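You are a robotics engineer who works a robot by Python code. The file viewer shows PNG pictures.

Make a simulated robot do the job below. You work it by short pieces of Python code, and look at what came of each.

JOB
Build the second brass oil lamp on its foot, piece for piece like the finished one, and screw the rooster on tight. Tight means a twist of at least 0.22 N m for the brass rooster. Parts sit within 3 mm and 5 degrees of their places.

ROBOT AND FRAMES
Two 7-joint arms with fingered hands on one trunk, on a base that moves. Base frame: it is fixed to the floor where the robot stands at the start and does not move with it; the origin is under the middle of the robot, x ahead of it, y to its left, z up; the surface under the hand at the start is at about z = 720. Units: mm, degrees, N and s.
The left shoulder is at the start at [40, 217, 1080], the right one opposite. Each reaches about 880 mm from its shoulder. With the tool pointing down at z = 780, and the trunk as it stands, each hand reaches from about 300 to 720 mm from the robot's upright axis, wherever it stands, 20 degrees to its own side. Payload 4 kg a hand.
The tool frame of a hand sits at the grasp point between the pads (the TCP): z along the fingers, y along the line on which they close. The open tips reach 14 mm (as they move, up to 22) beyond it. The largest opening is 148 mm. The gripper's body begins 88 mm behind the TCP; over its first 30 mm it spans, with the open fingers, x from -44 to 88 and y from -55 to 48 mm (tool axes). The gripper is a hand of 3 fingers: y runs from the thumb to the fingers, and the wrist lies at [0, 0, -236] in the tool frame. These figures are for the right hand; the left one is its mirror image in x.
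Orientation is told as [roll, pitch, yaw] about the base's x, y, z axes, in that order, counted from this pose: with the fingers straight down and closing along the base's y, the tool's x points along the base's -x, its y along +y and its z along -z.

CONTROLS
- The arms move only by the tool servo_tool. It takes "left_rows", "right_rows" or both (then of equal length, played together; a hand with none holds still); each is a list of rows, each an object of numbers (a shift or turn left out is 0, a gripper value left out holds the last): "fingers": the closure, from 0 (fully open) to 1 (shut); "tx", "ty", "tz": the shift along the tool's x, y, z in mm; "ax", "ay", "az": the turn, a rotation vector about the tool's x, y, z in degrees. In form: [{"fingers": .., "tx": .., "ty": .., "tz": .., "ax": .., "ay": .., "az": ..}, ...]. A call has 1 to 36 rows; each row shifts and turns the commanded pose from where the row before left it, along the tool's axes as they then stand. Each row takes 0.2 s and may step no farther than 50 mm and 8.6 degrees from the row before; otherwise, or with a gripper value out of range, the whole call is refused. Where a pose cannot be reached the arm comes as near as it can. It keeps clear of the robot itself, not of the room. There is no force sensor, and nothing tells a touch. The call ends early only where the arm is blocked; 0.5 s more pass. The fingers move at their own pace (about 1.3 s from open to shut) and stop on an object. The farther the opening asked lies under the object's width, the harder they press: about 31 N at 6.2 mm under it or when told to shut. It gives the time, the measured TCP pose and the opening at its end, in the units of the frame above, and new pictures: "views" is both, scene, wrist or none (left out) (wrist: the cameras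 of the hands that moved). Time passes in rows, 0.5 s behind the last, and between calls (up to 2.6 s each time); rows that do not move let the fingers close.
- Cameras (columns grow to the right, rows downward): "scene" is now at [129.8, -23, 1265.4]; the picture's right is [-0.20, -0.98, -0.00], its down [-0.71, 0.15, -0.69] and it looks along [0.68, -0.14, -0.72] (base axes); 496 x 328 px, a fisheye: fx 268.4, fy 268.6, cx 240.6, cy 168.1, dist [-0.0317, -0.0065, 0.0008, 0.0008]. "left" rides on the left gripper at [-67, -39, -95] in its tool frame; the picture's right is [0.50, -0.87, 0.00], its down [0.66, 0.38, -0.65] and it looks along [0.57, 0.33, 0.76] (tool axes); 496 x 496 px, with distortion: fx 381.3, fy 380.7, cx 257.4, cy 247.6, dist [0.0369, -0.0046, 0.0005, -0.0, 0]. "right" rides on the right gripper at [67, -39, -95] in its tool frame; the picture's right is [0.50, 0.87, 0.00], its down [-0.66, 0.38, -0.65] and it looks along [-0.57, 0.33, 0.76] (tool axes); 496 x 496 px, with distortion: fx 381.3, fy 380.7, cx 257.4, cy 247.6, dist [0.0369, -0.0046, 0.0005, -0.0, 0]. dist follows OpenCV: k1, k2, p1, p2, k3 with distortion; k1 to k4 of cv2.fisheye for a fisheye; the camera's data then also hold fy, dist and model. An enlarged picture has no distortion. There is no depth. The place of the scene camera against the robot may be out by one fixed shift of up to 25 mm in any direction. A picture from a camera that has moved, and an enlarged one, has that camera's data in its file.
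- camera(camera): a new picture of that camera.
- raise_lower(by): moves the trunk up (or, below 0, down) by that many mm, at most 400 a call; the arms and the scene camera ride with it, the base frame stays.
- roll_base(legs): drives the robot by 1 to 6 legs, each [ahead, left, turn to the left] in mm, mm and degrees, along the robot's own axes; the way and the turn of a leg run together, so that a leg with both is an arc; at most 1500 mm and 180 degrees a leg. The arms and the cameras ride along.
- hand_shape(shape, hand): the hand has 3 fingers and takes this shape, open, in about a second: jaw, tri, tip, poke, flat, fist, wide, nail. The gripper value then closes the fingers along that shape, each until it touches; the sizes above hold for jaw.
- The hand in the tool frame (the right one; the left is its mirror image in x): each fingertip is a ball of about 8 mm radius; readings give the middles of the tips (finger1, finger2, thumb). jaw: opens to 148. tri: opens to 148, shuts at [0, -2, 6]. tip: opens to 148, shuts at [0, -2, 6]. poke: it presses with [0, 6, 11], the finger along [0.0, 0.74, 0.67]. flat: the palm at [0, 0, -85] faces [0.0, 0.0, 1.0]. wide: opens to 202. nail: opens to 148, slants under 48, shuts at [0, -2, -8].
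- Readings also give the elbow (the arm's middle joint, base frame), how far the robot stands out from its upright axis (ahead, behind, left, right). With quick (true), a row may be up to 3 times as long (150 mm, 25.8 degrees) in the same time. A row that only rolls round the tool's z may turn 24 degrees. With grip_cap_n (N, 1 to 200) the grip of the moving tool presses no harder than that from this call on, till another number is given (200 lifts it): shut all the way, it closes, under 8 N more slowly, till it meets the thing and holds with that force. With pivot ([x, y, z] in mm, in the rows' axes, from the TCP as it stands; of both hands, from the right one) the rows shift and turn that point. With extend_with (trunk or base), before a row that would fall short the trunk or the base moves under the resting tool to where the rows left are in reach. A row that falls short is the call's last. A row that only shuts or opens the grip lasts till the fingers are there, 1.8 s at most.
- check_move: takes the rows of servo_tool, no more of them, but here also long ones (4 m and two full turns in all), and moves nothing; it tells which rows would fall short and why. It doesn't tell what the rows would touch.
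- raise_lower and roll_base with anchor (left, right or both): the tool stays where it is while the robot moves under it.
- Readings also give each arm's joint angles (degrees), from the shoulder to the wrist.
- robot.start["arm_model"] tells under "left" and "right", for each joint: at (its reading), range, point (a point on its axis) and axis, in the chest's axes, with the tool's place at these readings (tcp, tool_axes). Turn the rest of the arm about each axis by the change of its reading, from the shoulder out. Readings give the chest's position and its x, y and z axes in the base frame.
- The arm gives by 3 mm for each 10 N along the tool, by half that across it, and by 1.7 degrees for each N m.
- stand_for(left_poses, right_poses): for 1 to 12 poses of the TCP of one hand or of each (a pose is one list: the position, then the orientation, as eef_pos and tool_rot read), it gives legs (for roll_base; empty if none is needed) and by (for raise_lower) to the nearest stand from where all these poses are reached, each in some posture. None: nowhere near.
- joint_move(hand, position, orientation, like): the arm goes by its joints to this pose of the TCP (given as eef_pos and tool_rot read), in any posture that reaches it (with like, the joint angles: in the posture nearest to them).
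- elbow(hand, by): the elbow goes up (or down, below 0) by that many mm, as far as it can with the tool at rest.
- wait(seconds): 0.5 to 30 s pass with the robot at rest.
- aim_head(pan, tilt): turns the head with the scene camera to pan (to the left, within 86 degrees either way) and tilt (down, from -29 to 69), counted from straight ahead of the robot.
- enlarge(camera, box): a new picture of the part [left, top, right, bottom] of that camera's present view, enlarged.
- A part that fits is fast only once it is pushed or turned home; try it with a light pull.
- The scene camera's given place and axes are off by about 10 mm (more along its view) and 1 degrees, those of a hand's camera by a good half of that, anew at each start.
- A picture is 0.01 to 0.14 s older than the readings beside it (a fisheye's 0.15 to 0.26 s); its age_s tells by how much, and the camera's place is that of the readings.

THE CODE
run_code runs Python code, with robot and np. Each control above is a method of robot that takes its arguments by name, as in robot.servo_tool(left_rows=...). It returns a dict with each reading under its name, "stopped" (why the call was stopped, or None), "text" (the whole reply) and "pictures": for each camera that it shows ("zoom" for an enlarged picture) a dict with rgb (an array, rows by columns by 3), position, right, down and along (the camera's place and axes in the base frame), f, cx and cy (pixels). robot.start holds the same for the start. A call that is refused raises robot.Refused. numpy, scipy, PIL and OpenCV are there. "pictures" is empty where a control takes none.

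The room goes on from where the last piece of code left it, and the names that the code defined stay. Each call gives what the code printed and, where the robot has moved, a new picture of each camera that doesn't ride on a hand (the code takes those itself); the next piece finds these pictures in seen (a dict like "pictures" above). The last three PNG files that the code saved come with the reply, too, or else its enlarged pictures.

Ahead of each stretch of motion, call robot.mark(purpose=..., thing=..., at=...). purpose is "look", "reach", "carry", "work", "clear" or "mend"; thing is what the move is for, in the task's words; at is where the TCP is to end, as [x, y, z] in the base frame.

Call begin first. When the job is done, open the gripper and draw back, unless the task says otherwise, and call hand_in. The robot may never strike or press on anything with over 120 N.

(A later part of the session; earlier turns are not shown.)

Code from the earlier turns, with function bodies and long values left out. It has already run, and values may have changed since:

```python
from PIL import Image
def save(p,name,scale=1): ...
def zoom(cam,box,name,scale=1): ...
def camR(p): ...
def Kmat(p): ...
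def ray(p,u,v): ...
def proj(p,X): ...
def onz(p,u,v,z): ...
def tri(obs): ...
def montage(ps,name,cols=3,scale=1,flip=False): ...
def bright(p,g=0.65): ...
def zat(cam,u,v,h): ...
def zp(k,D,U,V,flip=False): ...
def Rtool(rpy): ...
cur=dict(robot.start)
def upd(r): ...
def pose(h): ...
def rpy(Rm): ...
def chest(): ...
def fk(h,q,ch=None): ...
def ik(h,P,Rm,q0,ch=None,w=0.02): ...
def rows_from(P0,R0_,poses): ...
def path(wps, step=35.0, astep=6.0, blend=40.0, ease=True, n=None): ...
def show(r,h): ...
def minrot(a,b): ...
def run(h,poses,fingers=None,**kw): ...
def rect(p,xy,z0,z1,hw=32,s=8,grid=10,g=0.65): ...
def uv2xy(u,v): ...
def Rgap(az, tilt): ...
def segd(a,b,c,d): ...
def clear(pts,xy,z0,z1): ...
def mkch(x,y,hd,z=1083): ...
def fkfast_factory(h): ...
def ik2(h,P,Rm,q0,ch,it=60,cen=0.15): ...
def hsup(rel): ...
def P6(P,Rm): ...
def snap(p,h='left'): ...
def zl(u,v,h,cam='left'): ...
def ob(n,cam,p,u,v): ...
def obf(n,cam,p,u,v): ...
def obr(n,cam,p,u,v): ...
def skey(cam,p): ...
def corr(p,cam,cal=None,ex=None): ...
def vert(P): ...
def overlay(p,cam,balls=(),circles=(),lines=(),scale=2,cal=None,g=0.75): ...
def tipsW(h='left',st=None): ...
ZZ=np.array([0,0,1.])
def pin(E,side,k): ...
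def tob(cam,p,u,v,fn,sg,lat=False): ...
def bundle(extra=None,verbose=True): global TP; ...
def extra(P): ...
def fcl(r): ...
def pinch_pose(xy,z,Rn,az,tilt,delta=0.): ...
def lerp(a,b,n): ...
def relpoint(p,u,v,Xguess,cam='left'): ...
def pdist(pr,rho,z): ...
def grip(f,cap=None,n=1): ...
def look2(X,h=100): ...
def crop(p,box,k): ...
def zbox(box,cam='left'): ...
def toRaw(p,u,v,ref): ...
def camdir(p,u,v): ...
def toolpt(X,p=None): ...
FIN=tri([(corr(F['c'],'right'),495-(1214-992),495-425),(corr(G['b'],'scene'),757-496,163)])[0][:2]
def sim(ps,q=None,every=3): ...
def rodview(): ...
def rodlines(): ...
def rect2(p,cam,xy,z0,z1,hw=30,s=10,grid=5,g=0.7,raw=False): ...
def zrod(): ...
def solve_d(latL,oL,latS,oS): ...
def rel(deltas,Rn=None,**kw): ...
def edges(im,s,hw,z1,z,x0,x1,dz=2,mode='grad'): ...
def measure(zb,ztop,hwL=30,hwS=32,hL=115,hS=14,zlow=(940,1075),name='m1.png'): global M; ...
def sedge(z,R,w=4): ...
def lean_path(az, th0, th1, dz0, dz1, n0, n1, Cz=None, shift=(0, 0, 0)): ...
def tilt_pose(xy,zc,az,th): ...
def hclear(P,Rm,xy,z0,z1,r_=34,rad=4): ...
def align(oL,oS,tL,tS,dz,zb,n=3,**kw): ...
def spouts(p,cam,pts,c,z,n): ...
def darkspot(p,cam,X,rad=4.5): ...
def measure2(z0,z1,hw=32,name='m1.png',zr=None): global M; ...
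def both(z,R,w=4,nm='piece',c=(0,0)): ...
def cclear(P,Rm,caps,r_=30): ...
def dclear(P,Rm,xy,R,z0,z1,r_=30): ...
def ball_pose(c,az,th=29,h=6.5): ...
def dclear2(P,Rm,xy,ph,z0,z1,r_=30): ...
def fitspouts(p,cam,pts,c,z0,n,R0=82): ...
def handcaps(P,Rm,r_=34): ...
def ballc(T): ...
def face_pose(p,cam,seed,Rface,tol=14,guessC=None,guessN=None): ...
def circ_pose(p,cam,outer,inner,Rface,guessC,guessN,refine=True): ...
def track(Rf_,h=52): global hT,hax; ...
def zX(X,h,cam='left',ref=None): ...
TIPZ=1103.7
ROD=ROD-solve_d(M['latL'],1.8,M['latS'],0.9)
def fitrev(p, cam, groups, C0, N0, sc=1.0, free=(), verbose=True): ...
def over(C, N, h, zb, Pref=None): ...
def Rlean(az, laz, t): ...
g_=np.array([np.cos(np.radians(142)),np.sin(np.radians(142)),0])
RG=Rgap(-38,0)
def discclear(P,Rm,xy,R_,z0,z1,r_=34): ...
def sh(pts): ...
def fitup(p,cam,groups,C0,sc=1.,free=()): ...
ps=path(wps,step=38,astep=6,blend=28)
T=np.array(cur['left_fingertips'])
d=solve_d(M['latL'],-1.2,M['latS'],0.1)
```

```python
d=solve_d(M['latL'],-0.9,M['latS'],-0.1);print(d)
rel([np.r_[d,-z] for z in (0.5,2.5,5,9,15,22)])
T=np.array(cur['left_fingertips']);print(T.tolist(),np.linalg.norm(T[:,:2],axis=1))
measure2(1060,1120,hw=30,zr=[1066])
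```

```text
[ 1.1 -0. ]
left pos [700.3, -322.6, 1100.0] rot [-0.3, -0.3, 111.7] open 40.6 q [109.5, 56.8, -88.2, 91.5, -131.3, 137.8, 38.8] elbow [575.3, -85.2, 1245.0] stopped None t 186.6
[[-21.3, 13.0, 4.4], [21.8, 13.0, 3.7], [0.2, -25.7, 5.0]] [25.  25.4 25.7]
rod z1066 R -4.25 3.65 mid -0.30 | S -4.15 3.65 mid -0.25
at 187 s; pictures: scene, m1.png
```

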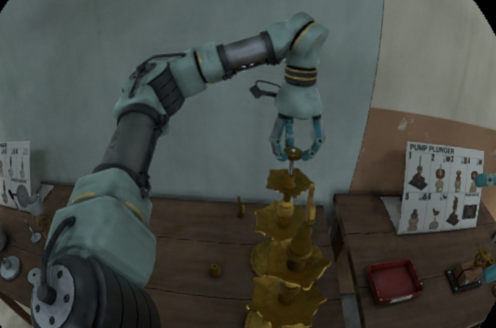

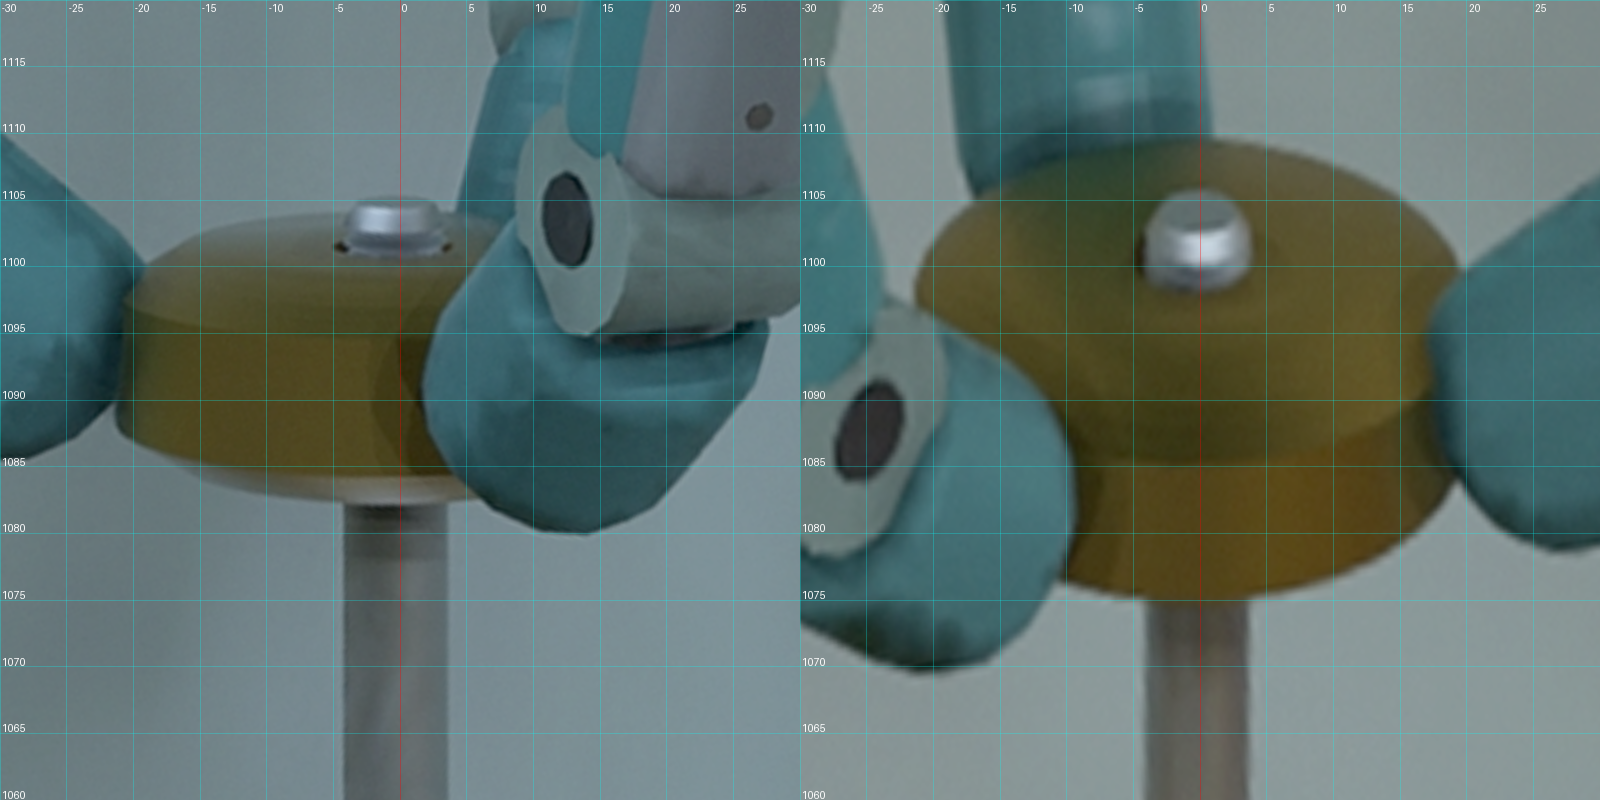

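```python
rel([[0,0,-z] for z in (6,17,29,37,41.5,43.2)])
measure2(1010,1080,hw=30,zr=[1074])
CN=np.array([600.9,-161.1,755.7])
Sp=dict(robot.camera(camera='scene')['pictures']['scene'],state=dict(cur));Rp=snap(robot.camera(camera='right')['pictures']['right'],'right')
s1=zX(CN-[0,0,18],16,'scene',Sp)
r1=zX(np.r_[FIN,1090],60,'right',Rp)
i1,_=rect2(r1,'right',FIN,1035,1135,hw=35,s=9)
montage([np.array(Image.fromarray(bright(s1,0.7)).resize((900,900),Image.LANCZOS)),i1],'a.png',2)
```

```text
left pos [699.7, -324.4, 1057.6] rot [-0.3, -0.3, 111.7] open 40.6 q [102.6, 58.3, -85.5, 94.8, -130.8, 132.1, 43.9] elbow [577.5, -81.6, 1218.5] stopped None t 188.2
rod z1074 R -4.25 3.55 mid -0.35 | S -2.55 3.55 mid 0.50
at 188 s; pictures: scene, m1.png, a.png
```

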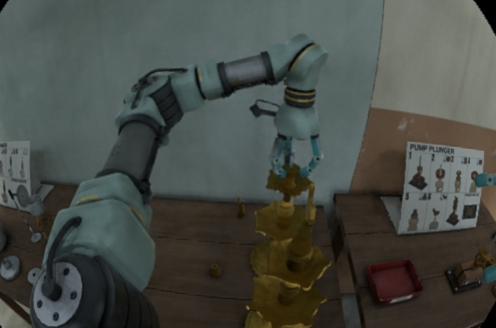

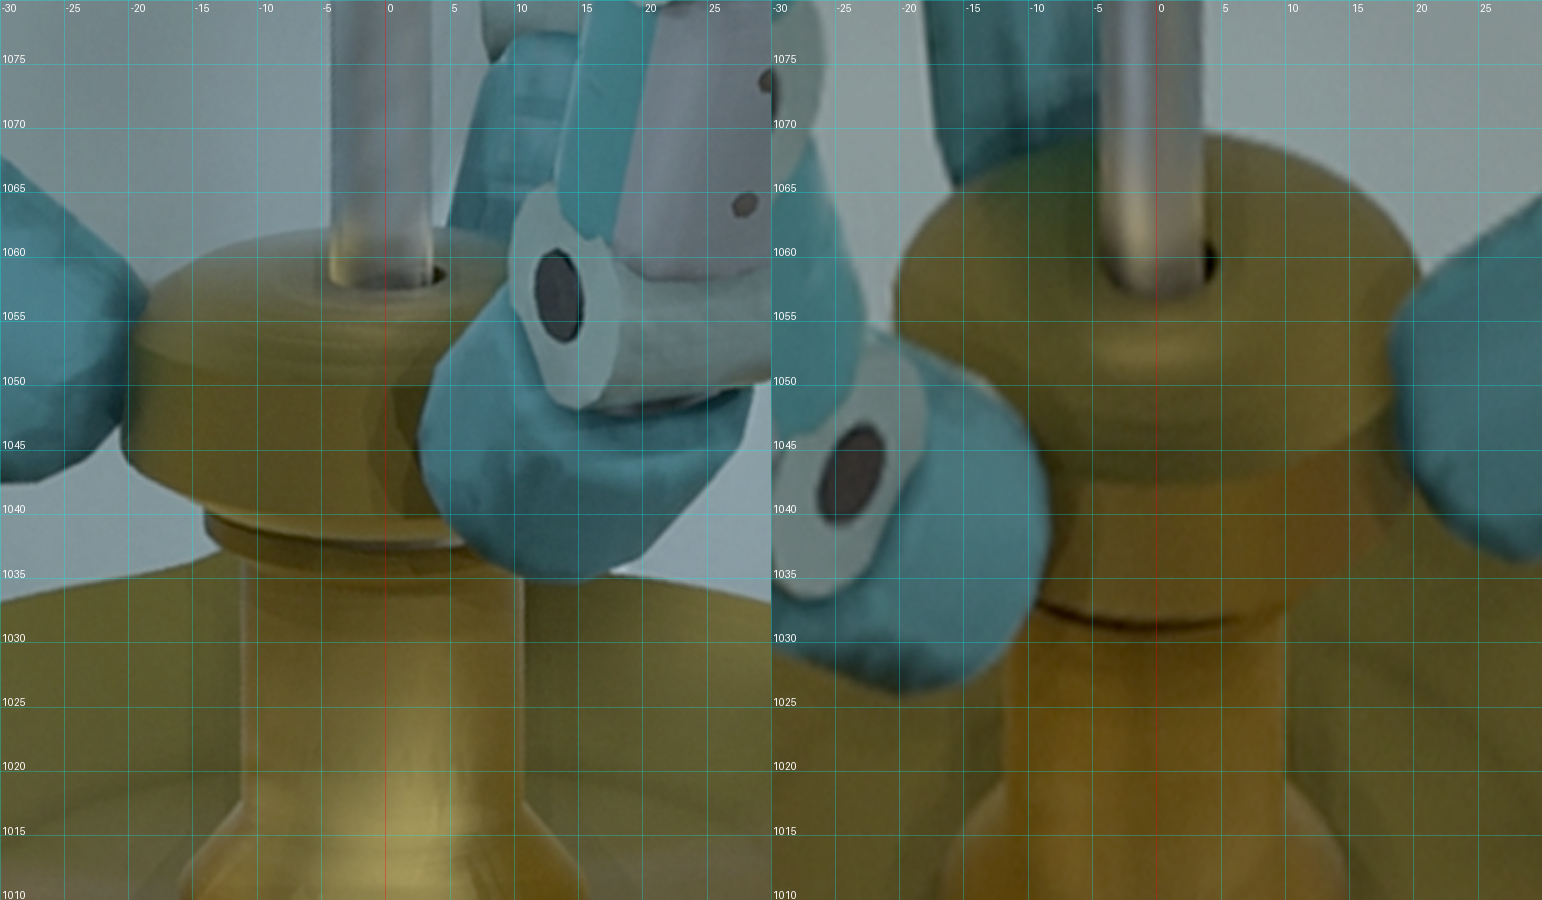

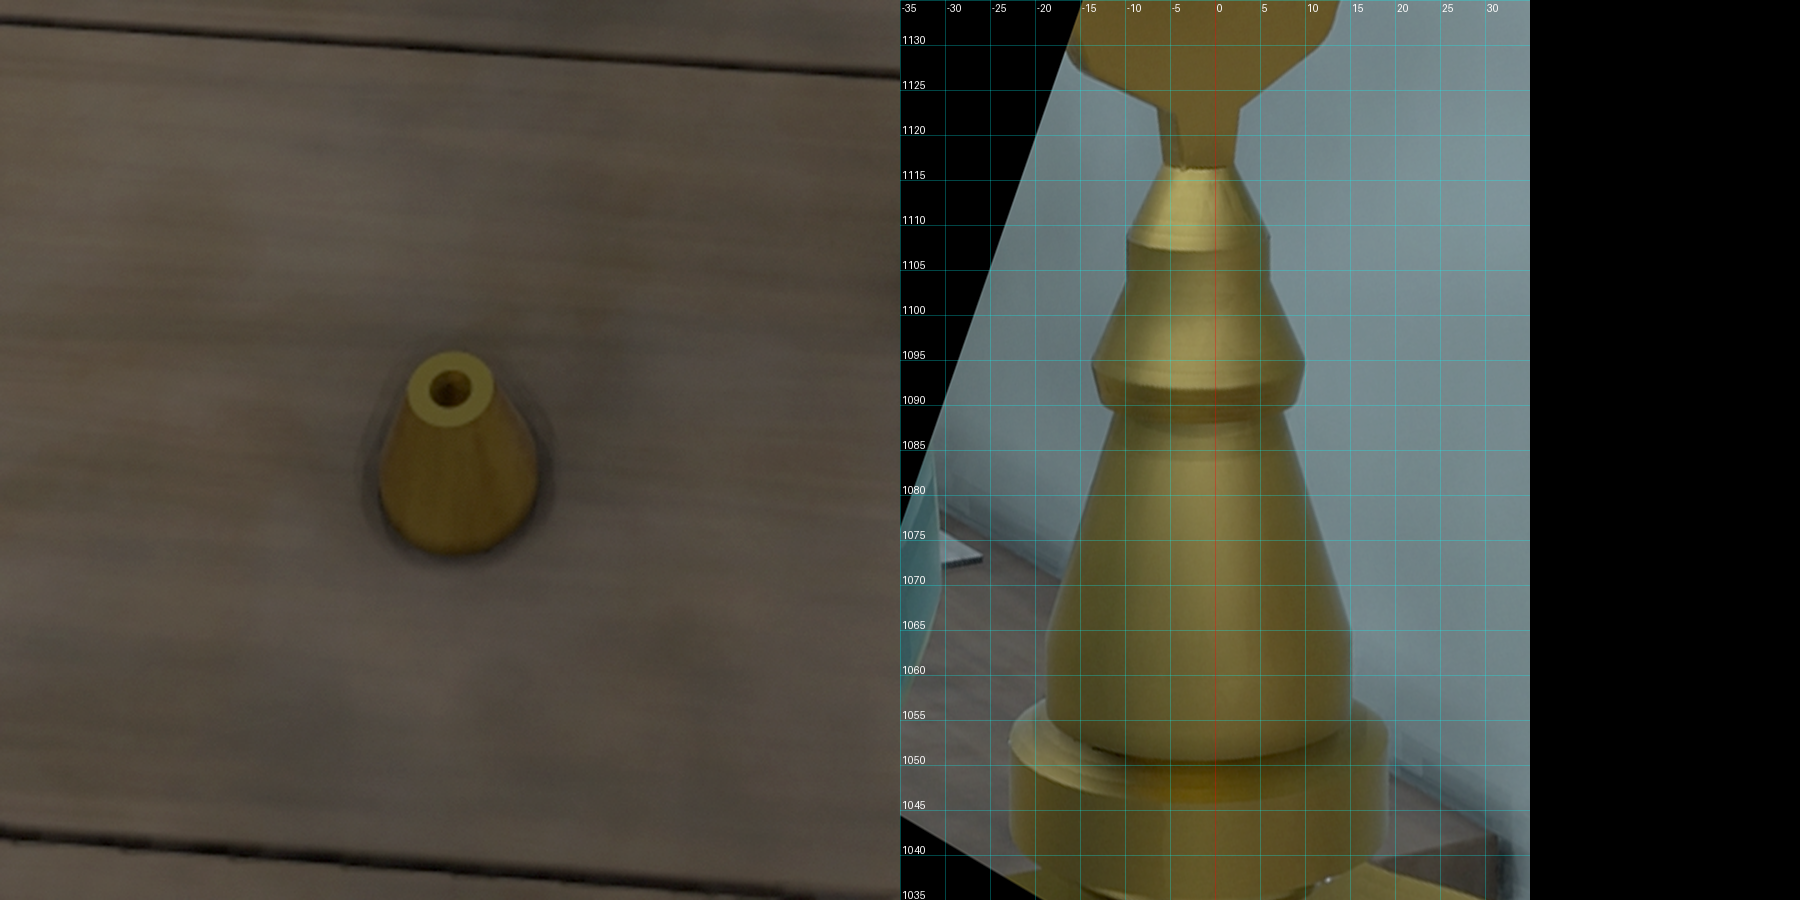

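```python
P0,R0=pose('left')
def wcone(P0,R0): return [(P0,R0),(P0+[0,0,22],R0),(P0+g_*45+[0,0,28],R0),(np.array([625,-235,1060.]),RG),(np.array([605,-175,940.]),RG),(np.r_[CN[:2],830],RG),(np.r_[CN[:2],784],RG)]
ps=path(wcone(P0,R0),step=38,astep=6,blend=16);print(len(ps));sim(ps,every=2)
print([round(hclear(P,Rm,ROD,1000,TIPZ,r_=37)) for P,Rm in ps]);print([round(hclear(P,Rm,ROD,1036,1040,r_=37,rad=21)) for P,Rm in ps]);print([discclear(P,Rm,ROD,59,1005,1025,37) for P,Rm in ps]);print([dclear2(P,Rm,ROD,32,876,898,37)[0] for P,Rm in ps]);print([dclear2(P,Rm,FIN,20,876,898,37)[0] for P,Rm in ps])
print(robot.check_move(left_rows=rows_from(P0,R0,ps))['text'][:600])
print([P.round(0).tolist() for P,_ in ps[:5]])
```

```text
14
0 [ 699. -324. 1070.] [ 106.   57.  -88.   93. -130.  133.   43.] e0 elb [ 580.  -85. 1229.] rod 194 fin 216
2 [ 661. -291. 1083.] [ 111.   64.  -90.  103. -127.  135.   45.] e0 elb [ 561.  -45. 1235.] rod 219 fin 190
4 [ 626. -236. 1057.] [ 111.   75.  -91.  115. -126.  133.   47.] e0 elb [ 527.   13. 1212.] rod 221 fin 193
6 [ 614. -202.  995.] [ 104.   83.  -93.  121. -125.  123.   51.] e0 elb [ 499.   48. 1184.] rod 195 fin 211
8 [ 605. -174.  929.] [  96.   89.  -96.  124. -125.  109.   55.] e0 elb [ 472.   72. 1168.] rod 188 fin 229
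10 [ 602. -165.  858.] [  87.   89. -102.  122. -126.   92.   62.] e0 elb [ 470.   73. 1159.] rod 187 fin 236
12 [ 601. -161.  797.] [  79.   86. -106.  119. -127.   79.   68.] e0 elb [ 482.   63. 1149.] rod 190 fin 239
13 [ 601. -161.  784.] [  77.   85. -106.  118. -127.   76.   70.] e0 elb [ 485.   60. 1145.] rod 190 fin 239
[22, 17, 31, 50, 71, 82, 95, 110, 123, 128, 138, 144, 144, 144]
[13, 17, 27, 41, 61, 69, 80, 96, 106, 116, 124, 127, 127, 128]
[35, 42, 44, 32, 34, 35, 43, 57, 68, 77, 86, 89, 89, 89]
[160, 170, 170, 158, 145, 117, 90, 71, 61, 51, 50, 57, 59, 61]
[191, 197, 191, 178, 167, 148, 131, 115, 102, 95, 91, 97, 103, 107]
every row is in reach
left fingertips at the last pose, as now bent (base frame): [[583.0, -146.0, 778.0], [599.0, -186.0, 779.0], [627.0, -151.0, 778.0]]
[[699.0, -324.0, 1070.0], [687.0, -315.0, 1082.0], [661.0, -291.0, 1083.0], [643.0, -263.0, 1071.0], [626.0, -236.0, 1057.0]]
at 188 s; pictures: scene
```

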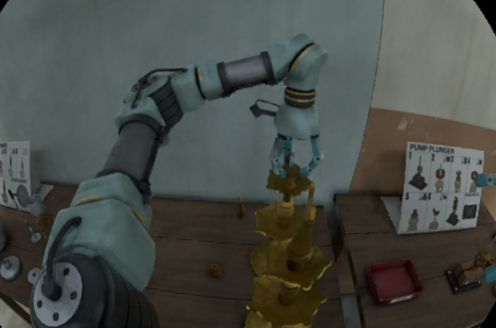

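```python
robot.mark(purpose='clear',thing='flat brass disc',at=[661,-291,1083])
grip(fcl(37),200)
P0,R0=pose('left')
w=wcone(P0,R0);w[-1]=(np.r_[CN[:2],762],RG)
ps=path(w,step=38,astep=6,blend=16)
robot.mark(purpose='reach',thing='brass cone',at=[CN[0],CN[1],736])
run('left',ps,fingers=fcl(37))
Lp,Sp=zrod()
z1=zX(CN+[0,0,-14],70,'left',Lp)
a=overlay(Lp,'left',circles=[(CN,9,ZZ,'red'),(CN,4.5,ZZ,'red'),(np.r_[CN[:2],721],17.3,ZZ,'cyan')],scale=2)
montage([a,np.array(Image.fromarray(bright(z1,0.75)).resize((992,992),Image.LANCZOS))],'a.png',2)
measure2(990,1110,hw=64,name='m2.png',zr=[1075])
```

```text
left pos [701.0, -323.7, 1058.1] rot [-0.3, -0.3, 111.7] open 56.2 q [102.6, 58.3, -85.5, 94.7, -130.8, 132.1, 43.8] elbow [577.6, -81.4, 1219.7] stopped None t 189.5
[[-32.6, 17.9, 5.5], [30.4, 17.7, 5.7], [-0.3, -36.6, 5.9]] [37.2 35.2 36.6]
left pos [601.1, -161.3, 759.4] rot [0.0, 0.2, 112.2] open 56.8 q [66.1, 83.7, -100.0, 115.3, -128.7, 71.7, 72.1] elbow [487.5, 56.9, 1136.8] stopped None t 193.7
rod z1075 R -4.25 3.55 mid -0.35 | S -4.05 3.65 mid -0.20
at 194 s; pictures: scene, a.png, m2.png
```

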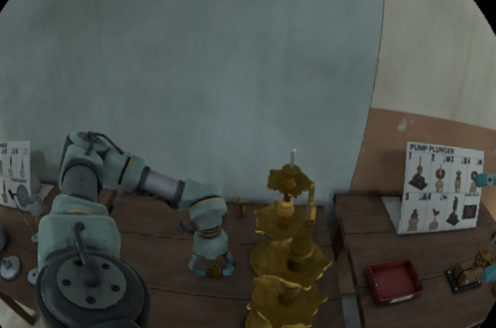

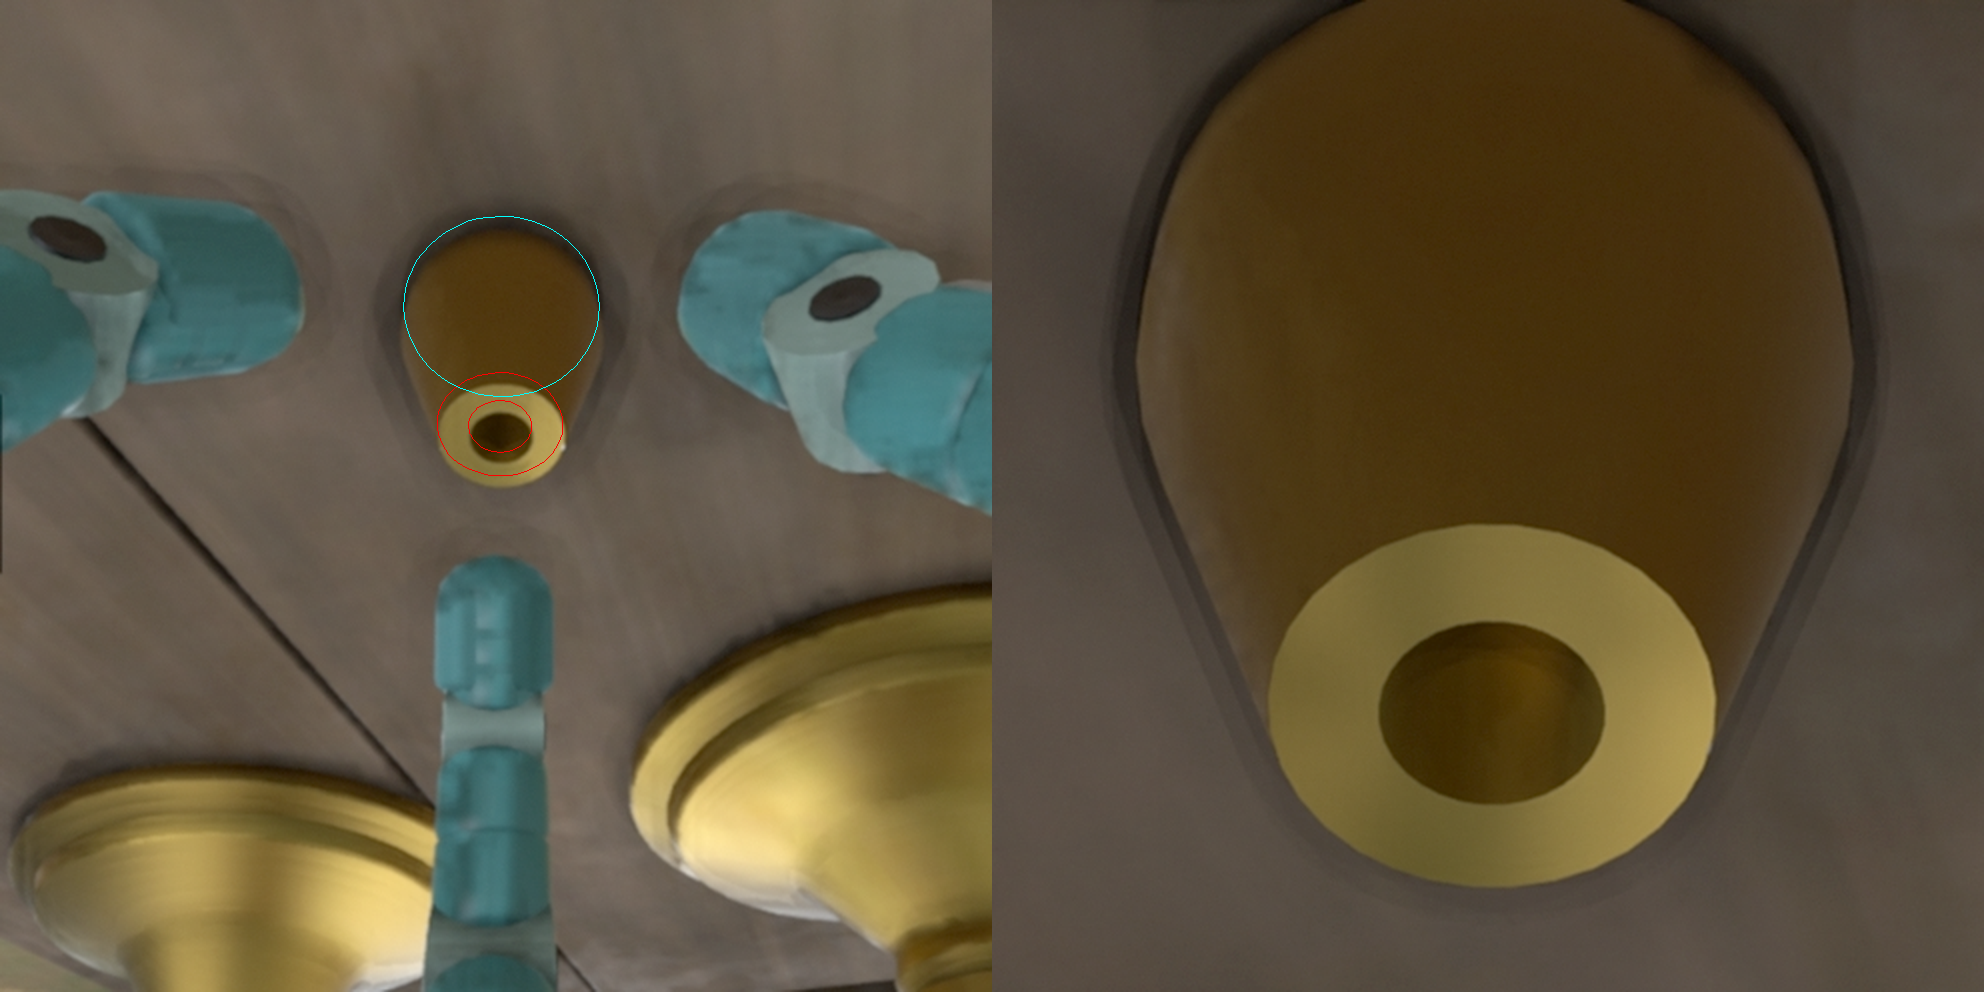

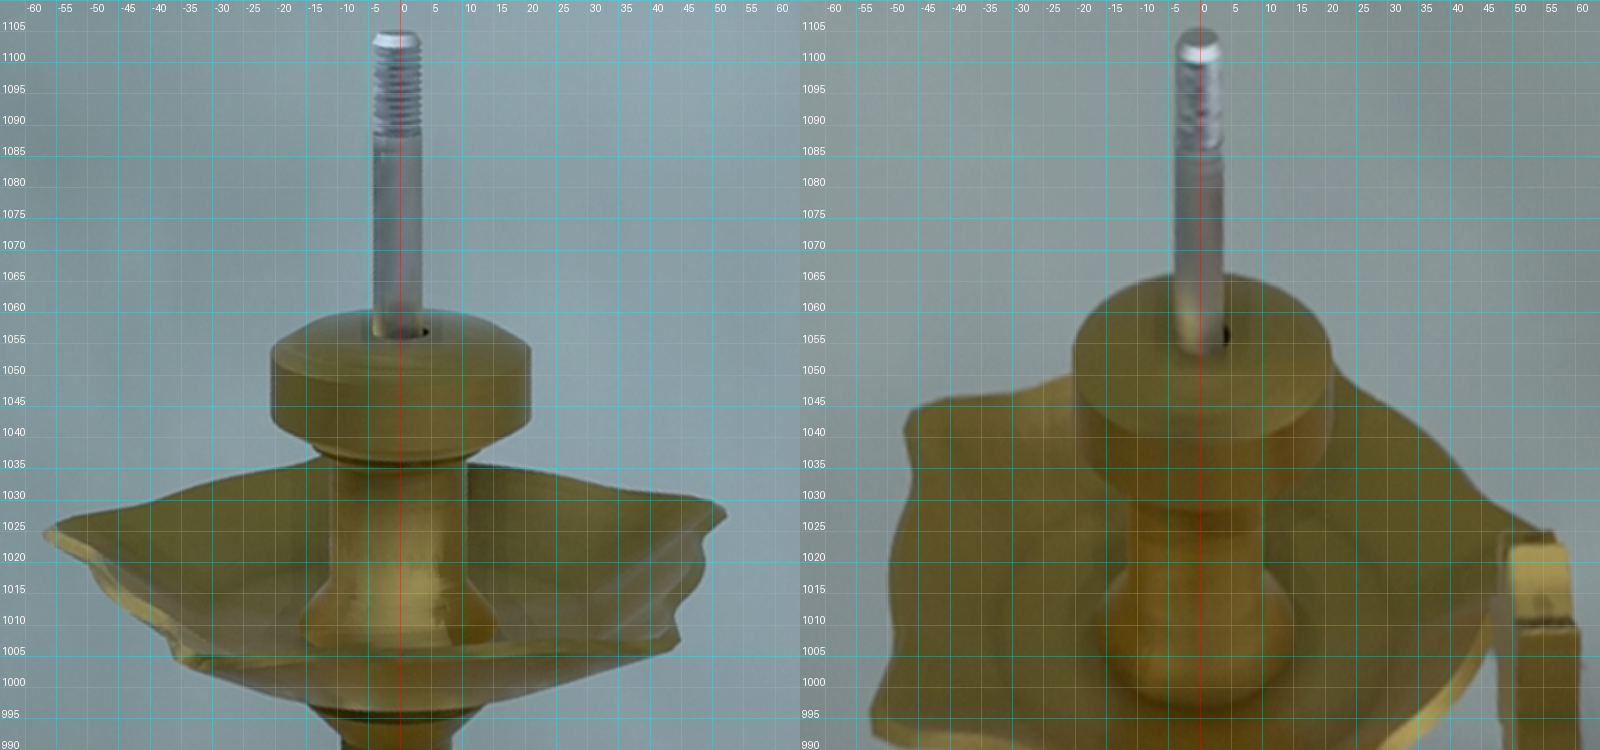

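```python
CN=onz(corr(Lp,'left'),250.5,218.5,755.0);print(CN,toolpt(CN))
run('left',[(np.r_[CN[:2],z],RG) for z in (753,744,738,735.3)],fingers=[fcl(37),fcl(37),fcl(37),fcl(37)])
Lp,Sp=zrod();print(toolpt(CN),cur['left_fingertips'])
a=overlay(Lp,'left',circles=[(CN,9,ZZ,'red'),(CN,4.5,ZZ,'red'),(np.r_[CN[:2],721],17.1,ZZ,'cyan')],scale=2)
s1=zX(CN+[0,0,-15],24,'scene',Sp)
montage([a,np.array(Image.fromarray(bright(s1,0.7)).resize((992,992),Image.LANCZOS))],'a.png',2)
```

```text
[ 600.8 -163.4  755. ] [1.8 1.1 4.4]
left pos [601.7, -164.2, 738.0] rot [0.0, 0.2, 112.2] open 56.8 q [67.7, 81.1, -105.5, 112.8, -128.8, 67.2, 75.1] elbow [497.5, 43.4, 1129.7] stopped None t 194.8
[ -1.    0.6 -17. ] [[-32.6, 17.9, 5.5], [32.7, 19.0, 6.4], [-0.3, -36.6, 5.9]]
at 195 s; pictures: scene, a.png
```

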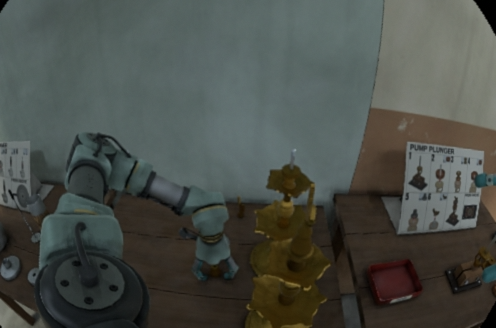

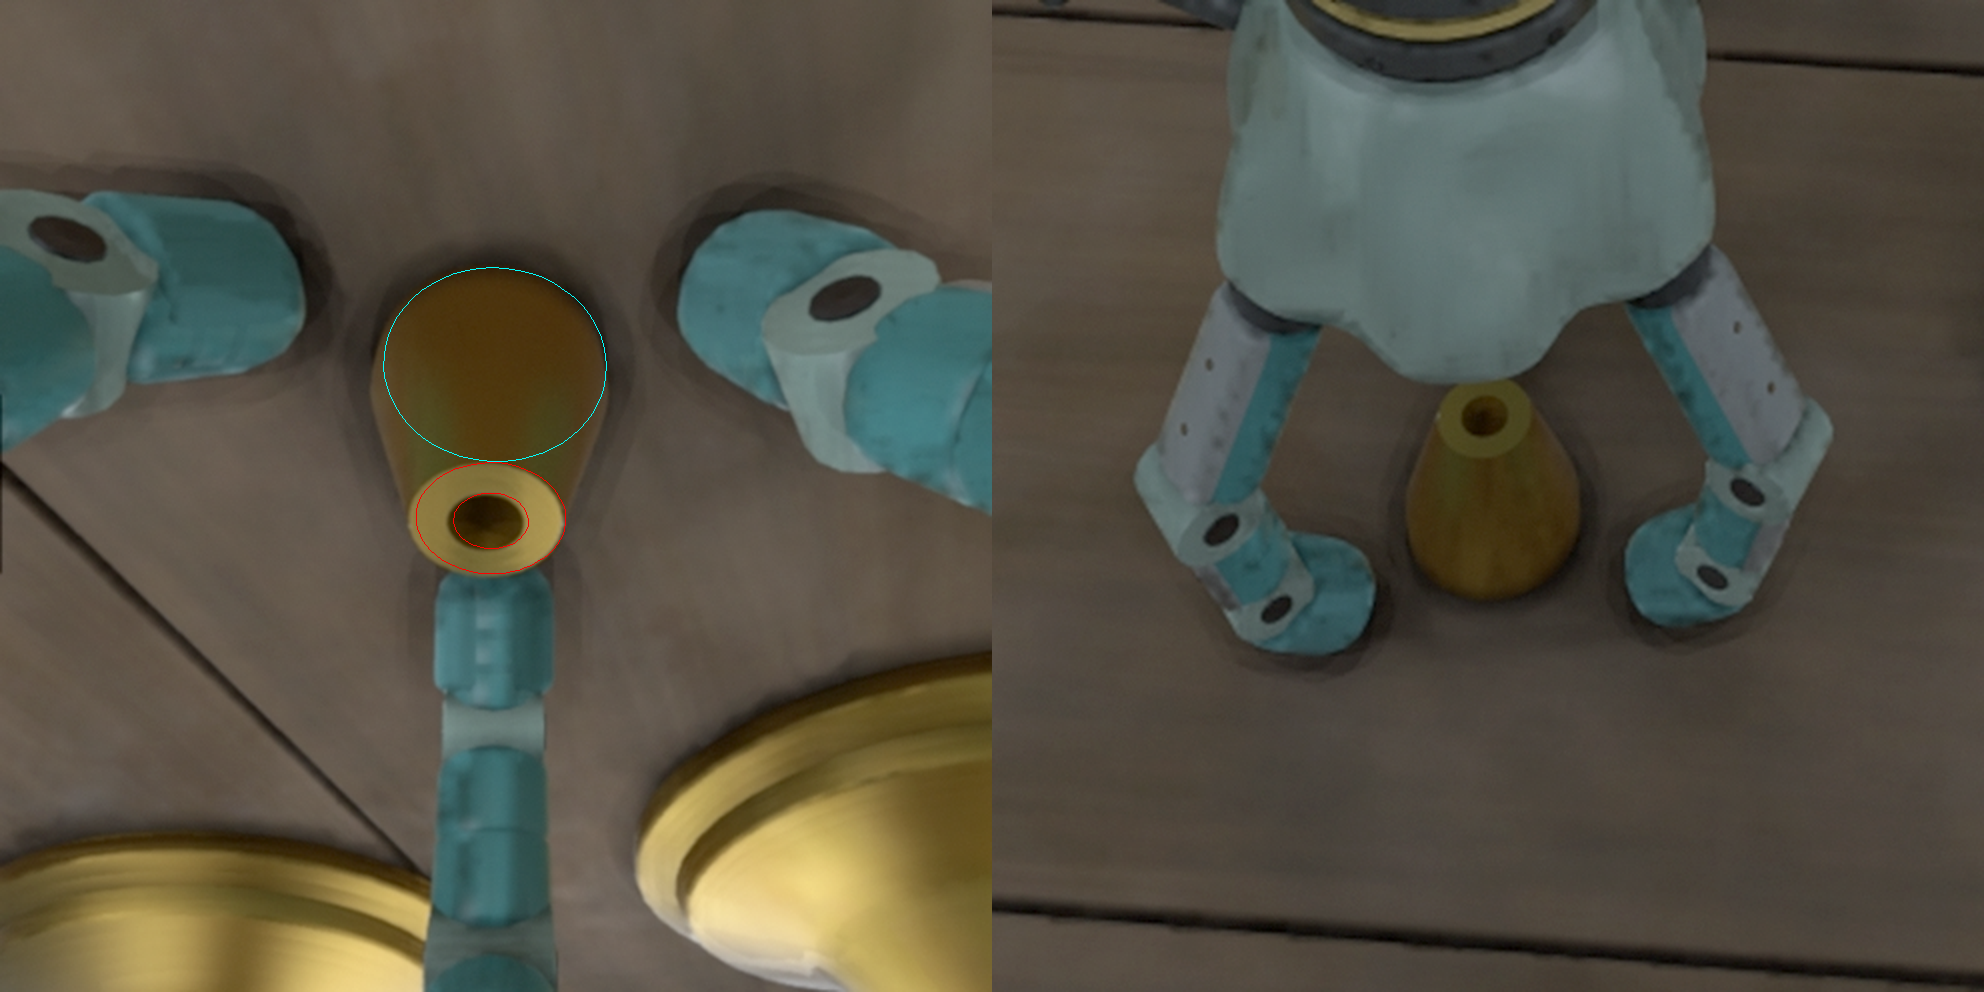

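```python
rel([[-0.5,0,-2],[-0.6,0,-2.8]]+[[-0.6,0,-3.3]]*10,fingers=[fcl(33),fcl(27)]+[1.0]*10,grip_cap_n=22)
T=np.array(cur['left_fingertips']);print(T.tolist(),np.linalg.norm(T[:,:2],axis=1))
Lp,Sp=zrod();s1=zX(CN+[0,0,-15],24,'scene',Sp)
montage([np.array(Image.fromarray(bright(Lp,0.75)).resize((992,992),Image.LANCZOS)),np.array(Image.fromarray(bright(s1,0.7)).resize((992,992),Image.LANCZOS))],'a.png',2)
```

```text
left pos [601.0, -165.5, 735.2] rot [-0.1, 0.2, 112.3] open 37.3 q [67.3, 80.8, -105.5, 112.8, -129.1, 66.9, 75.6] elbow [501.4, 43.6, 1127.1] stopped None t 197.9
[[-18.3, 11.0, 3.6], [16.6, 9.3, 3.3], [0.5, -22.7, 4.8]] [21.4 19.  22.7]
at 198 s; pictures: scene, a.png
```

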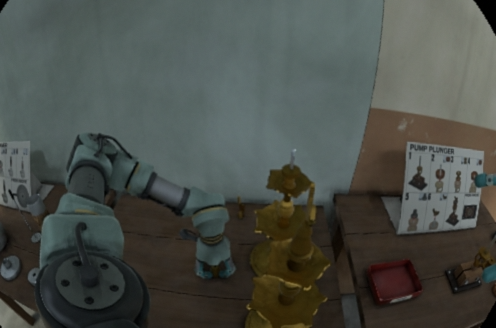

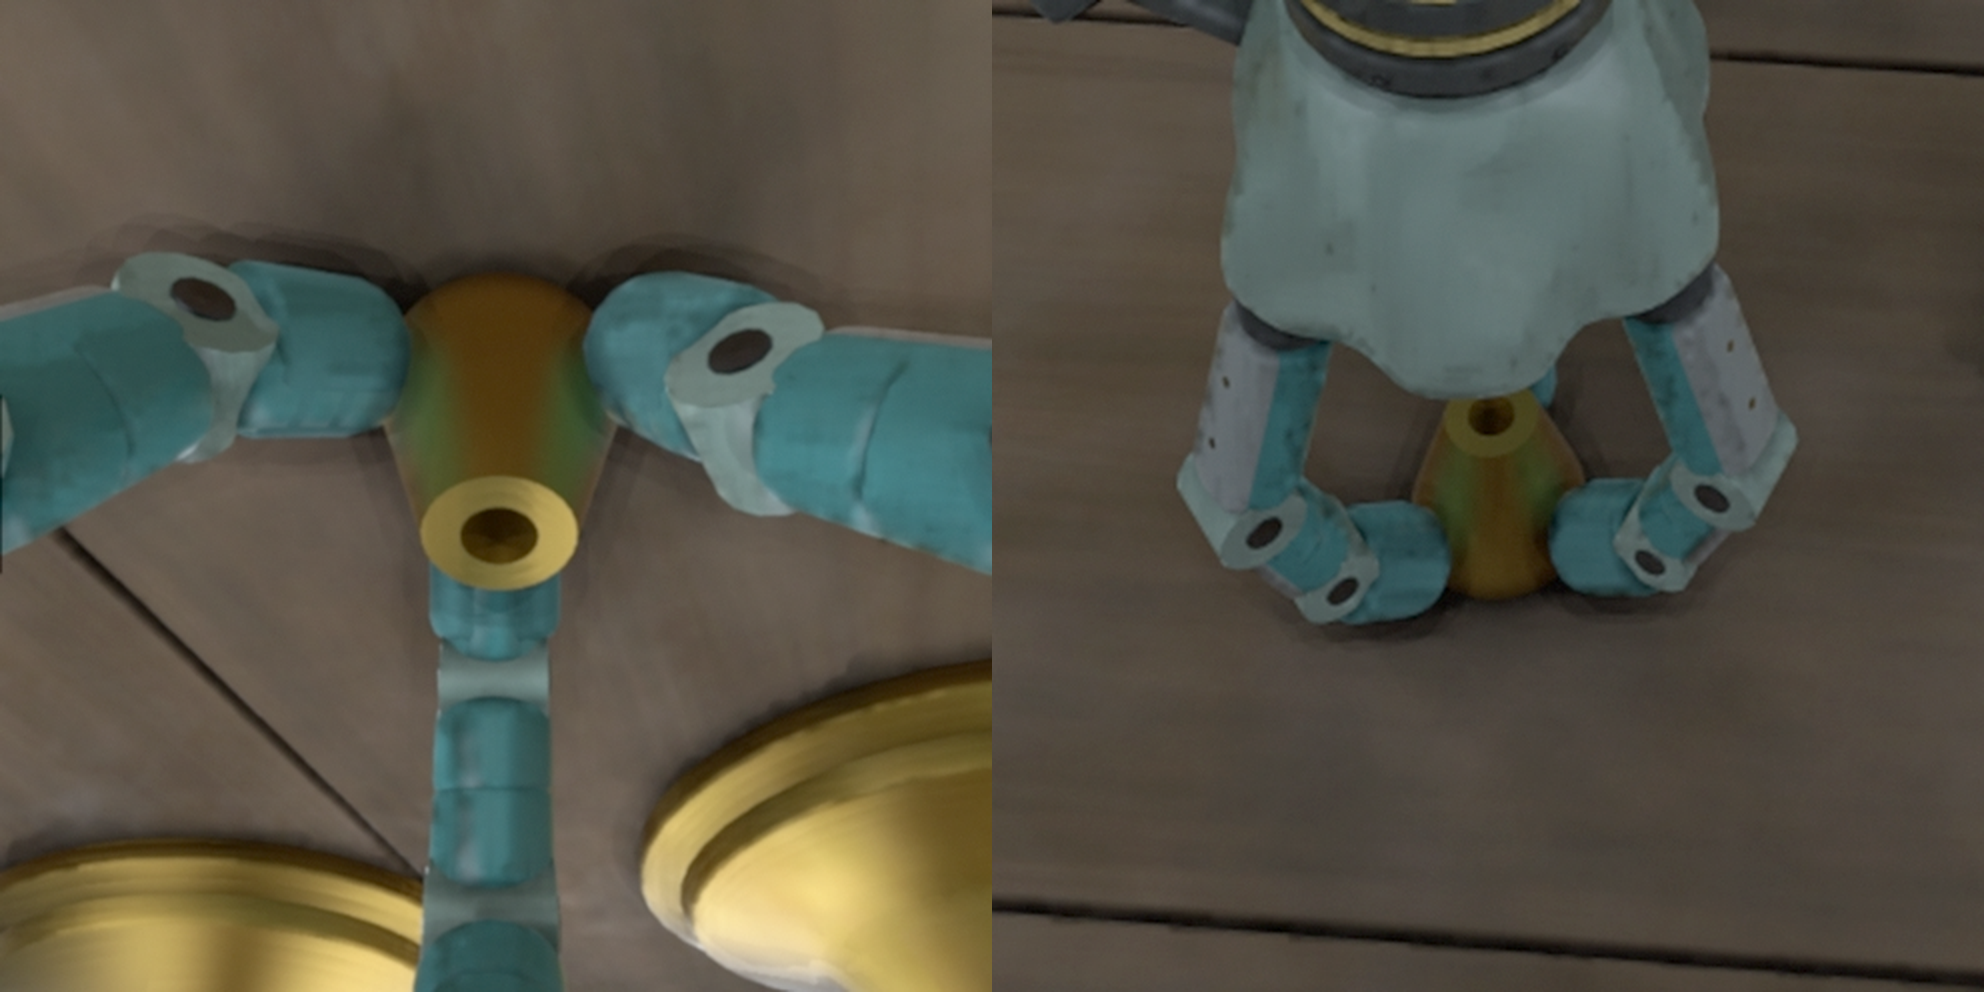

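```python
z0=snap(zl(250,215,95,'left'))
robot.mark(purpose='carry',thing='brass cone',at=[ROD[0],ROD[1],1072])
rel([[0,0,2],[0,0,5],[0,0,10],[0,0,16],[0,0,21]])
T=np.array(cur['left_fingertips']);print(T.tolist(),np.linalg.norm(T[:,:2],axis=1))
Lp,Sp=zrod();z1=snap(zl(250,215,95,'left'))
montage([np.array(Image.fromarray(bright(z0,0.75)).resize((992,992),Image.LANCZOS)),np.array(Image.fromarray(bright(z1,0.7)).resize((992,992),Image.LANCZOS))],'a.png',2)
```

```text
left pos [601.9, -164.4, 753.0] rot [-0.1, 0.3, 112.2] open 37.2 q [69.0, 82.7, -104.3, 114.8, -128.7, 70.0, 73.6] elbow [495.0, 50.9, 1136.1] stopped None t 199.3
[[-19.1, 10.2, 3.9], [15.9, 9.6, 2.9], [0.5, -22.7, 4.8]] [21.7 18.6 22.7]
at 199 s; pictures: scene, a.png
```

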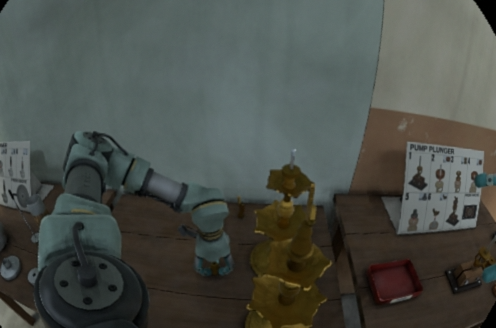

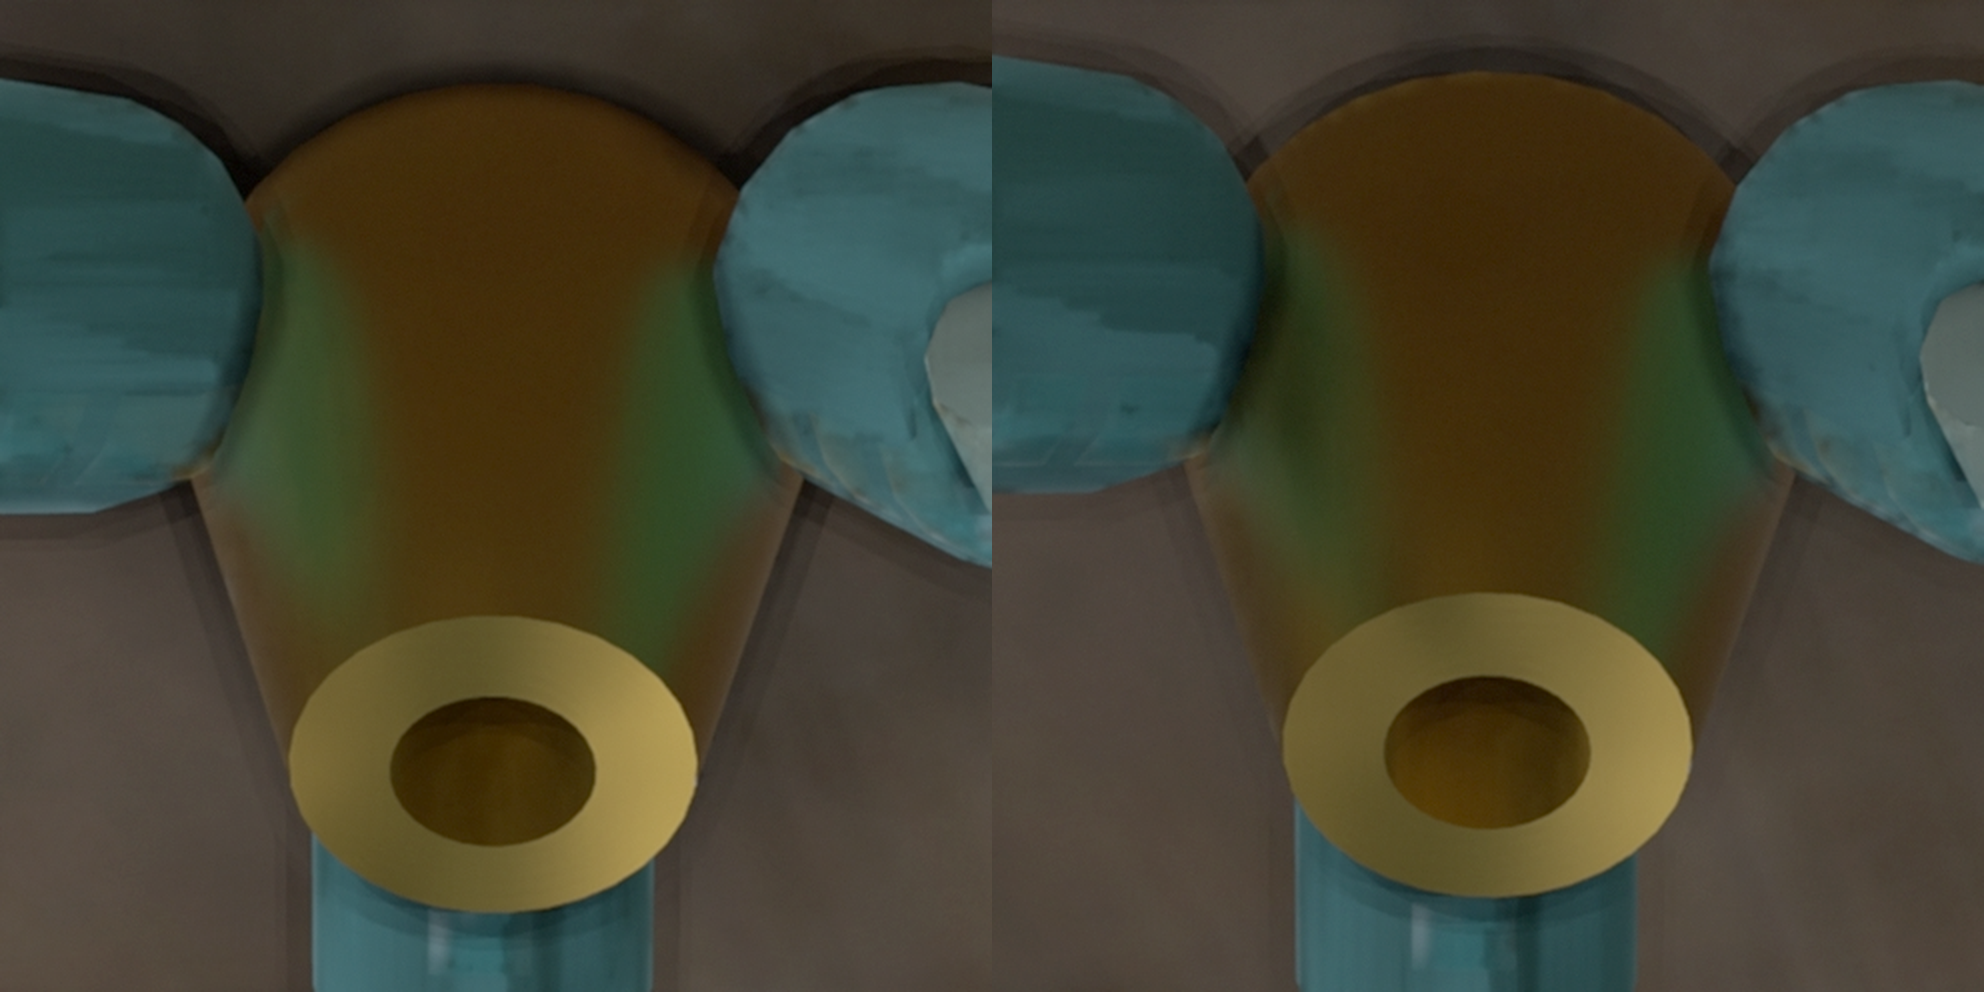

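```python
upd(robot.wait(seconds=1.5))
z2=snap(zl(250,215,95,'left'))
def conefit(z):
    o=[((u-992)/2,v/2) for u,v in [(1283,745),(1310,670),(1390,610),(1487,593),(1590,612),(1665,670),(1692,750),(1665,825),(1590,880),(1487,898),(1385,878),(1310,820)]]
    i=[((u-992)/2,v/2) for u,v in [(1384,752),(1414,698),(1487,676),(1560,698),(1591,752),(1560,806),(1487,829),(1414,806)]]
    return circ_pose(z,'left',o,i,9.0,z['P']+[0,0,19],ZZ)
for z in (z1,z2):
    C,N,Rf,e=conefit(z);print(toolpt(C,z),np.degrees(N[:2]),Rf,e)
print(cur['left_fingertips'],cur['left_opening'])
g=[([(291,745),(318,670),(398,610),(495,593),(598,612),(673,670),(700,750),(673,825),(598,880),(495,898),(393,878),(318,820)],9.0,0),
([(392,752),(422,698),(495,676),(568,698),(599,752),(568,806),(495,829),(422,806)],4.55,0),
([(270,165),(350,110),(430,80),(500,72),(580,82),(660,115),(735,175)],17.1,-33.5)]
Cs,Ns=fitrev(z2,'left',g,z2['P']+[0,0,19],ZZ,sc=2)
Image.fromarray(overlay(z2,'left',circles=[(Cs,9,Ns,'red'),(Cs-Ns*33.5,17.1,Ns,'cyan')],scale=2)).save('a.png')
```

```text
[ -9.7  -5.4 -28.2] [ 8.3 56.3] 8.023671537666106 0.04656482783796356
[ -8.8  -4.9 -27. ] [ 8.1 56.4] 8.195807088565106 0.036115704026333795
[[-19.1, 10.2, 3.9], [16.0, 9.2, 2.9], [0.5, -22.7, 4.8]] 36.8
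C [ 602.2 -159.8  775. ] axis tilt xy deg [0.1 0.9] dh [] res 0.041 tool [ -4.   -2.  -22.2]
at 201 s; pictures: scene, a.png
```

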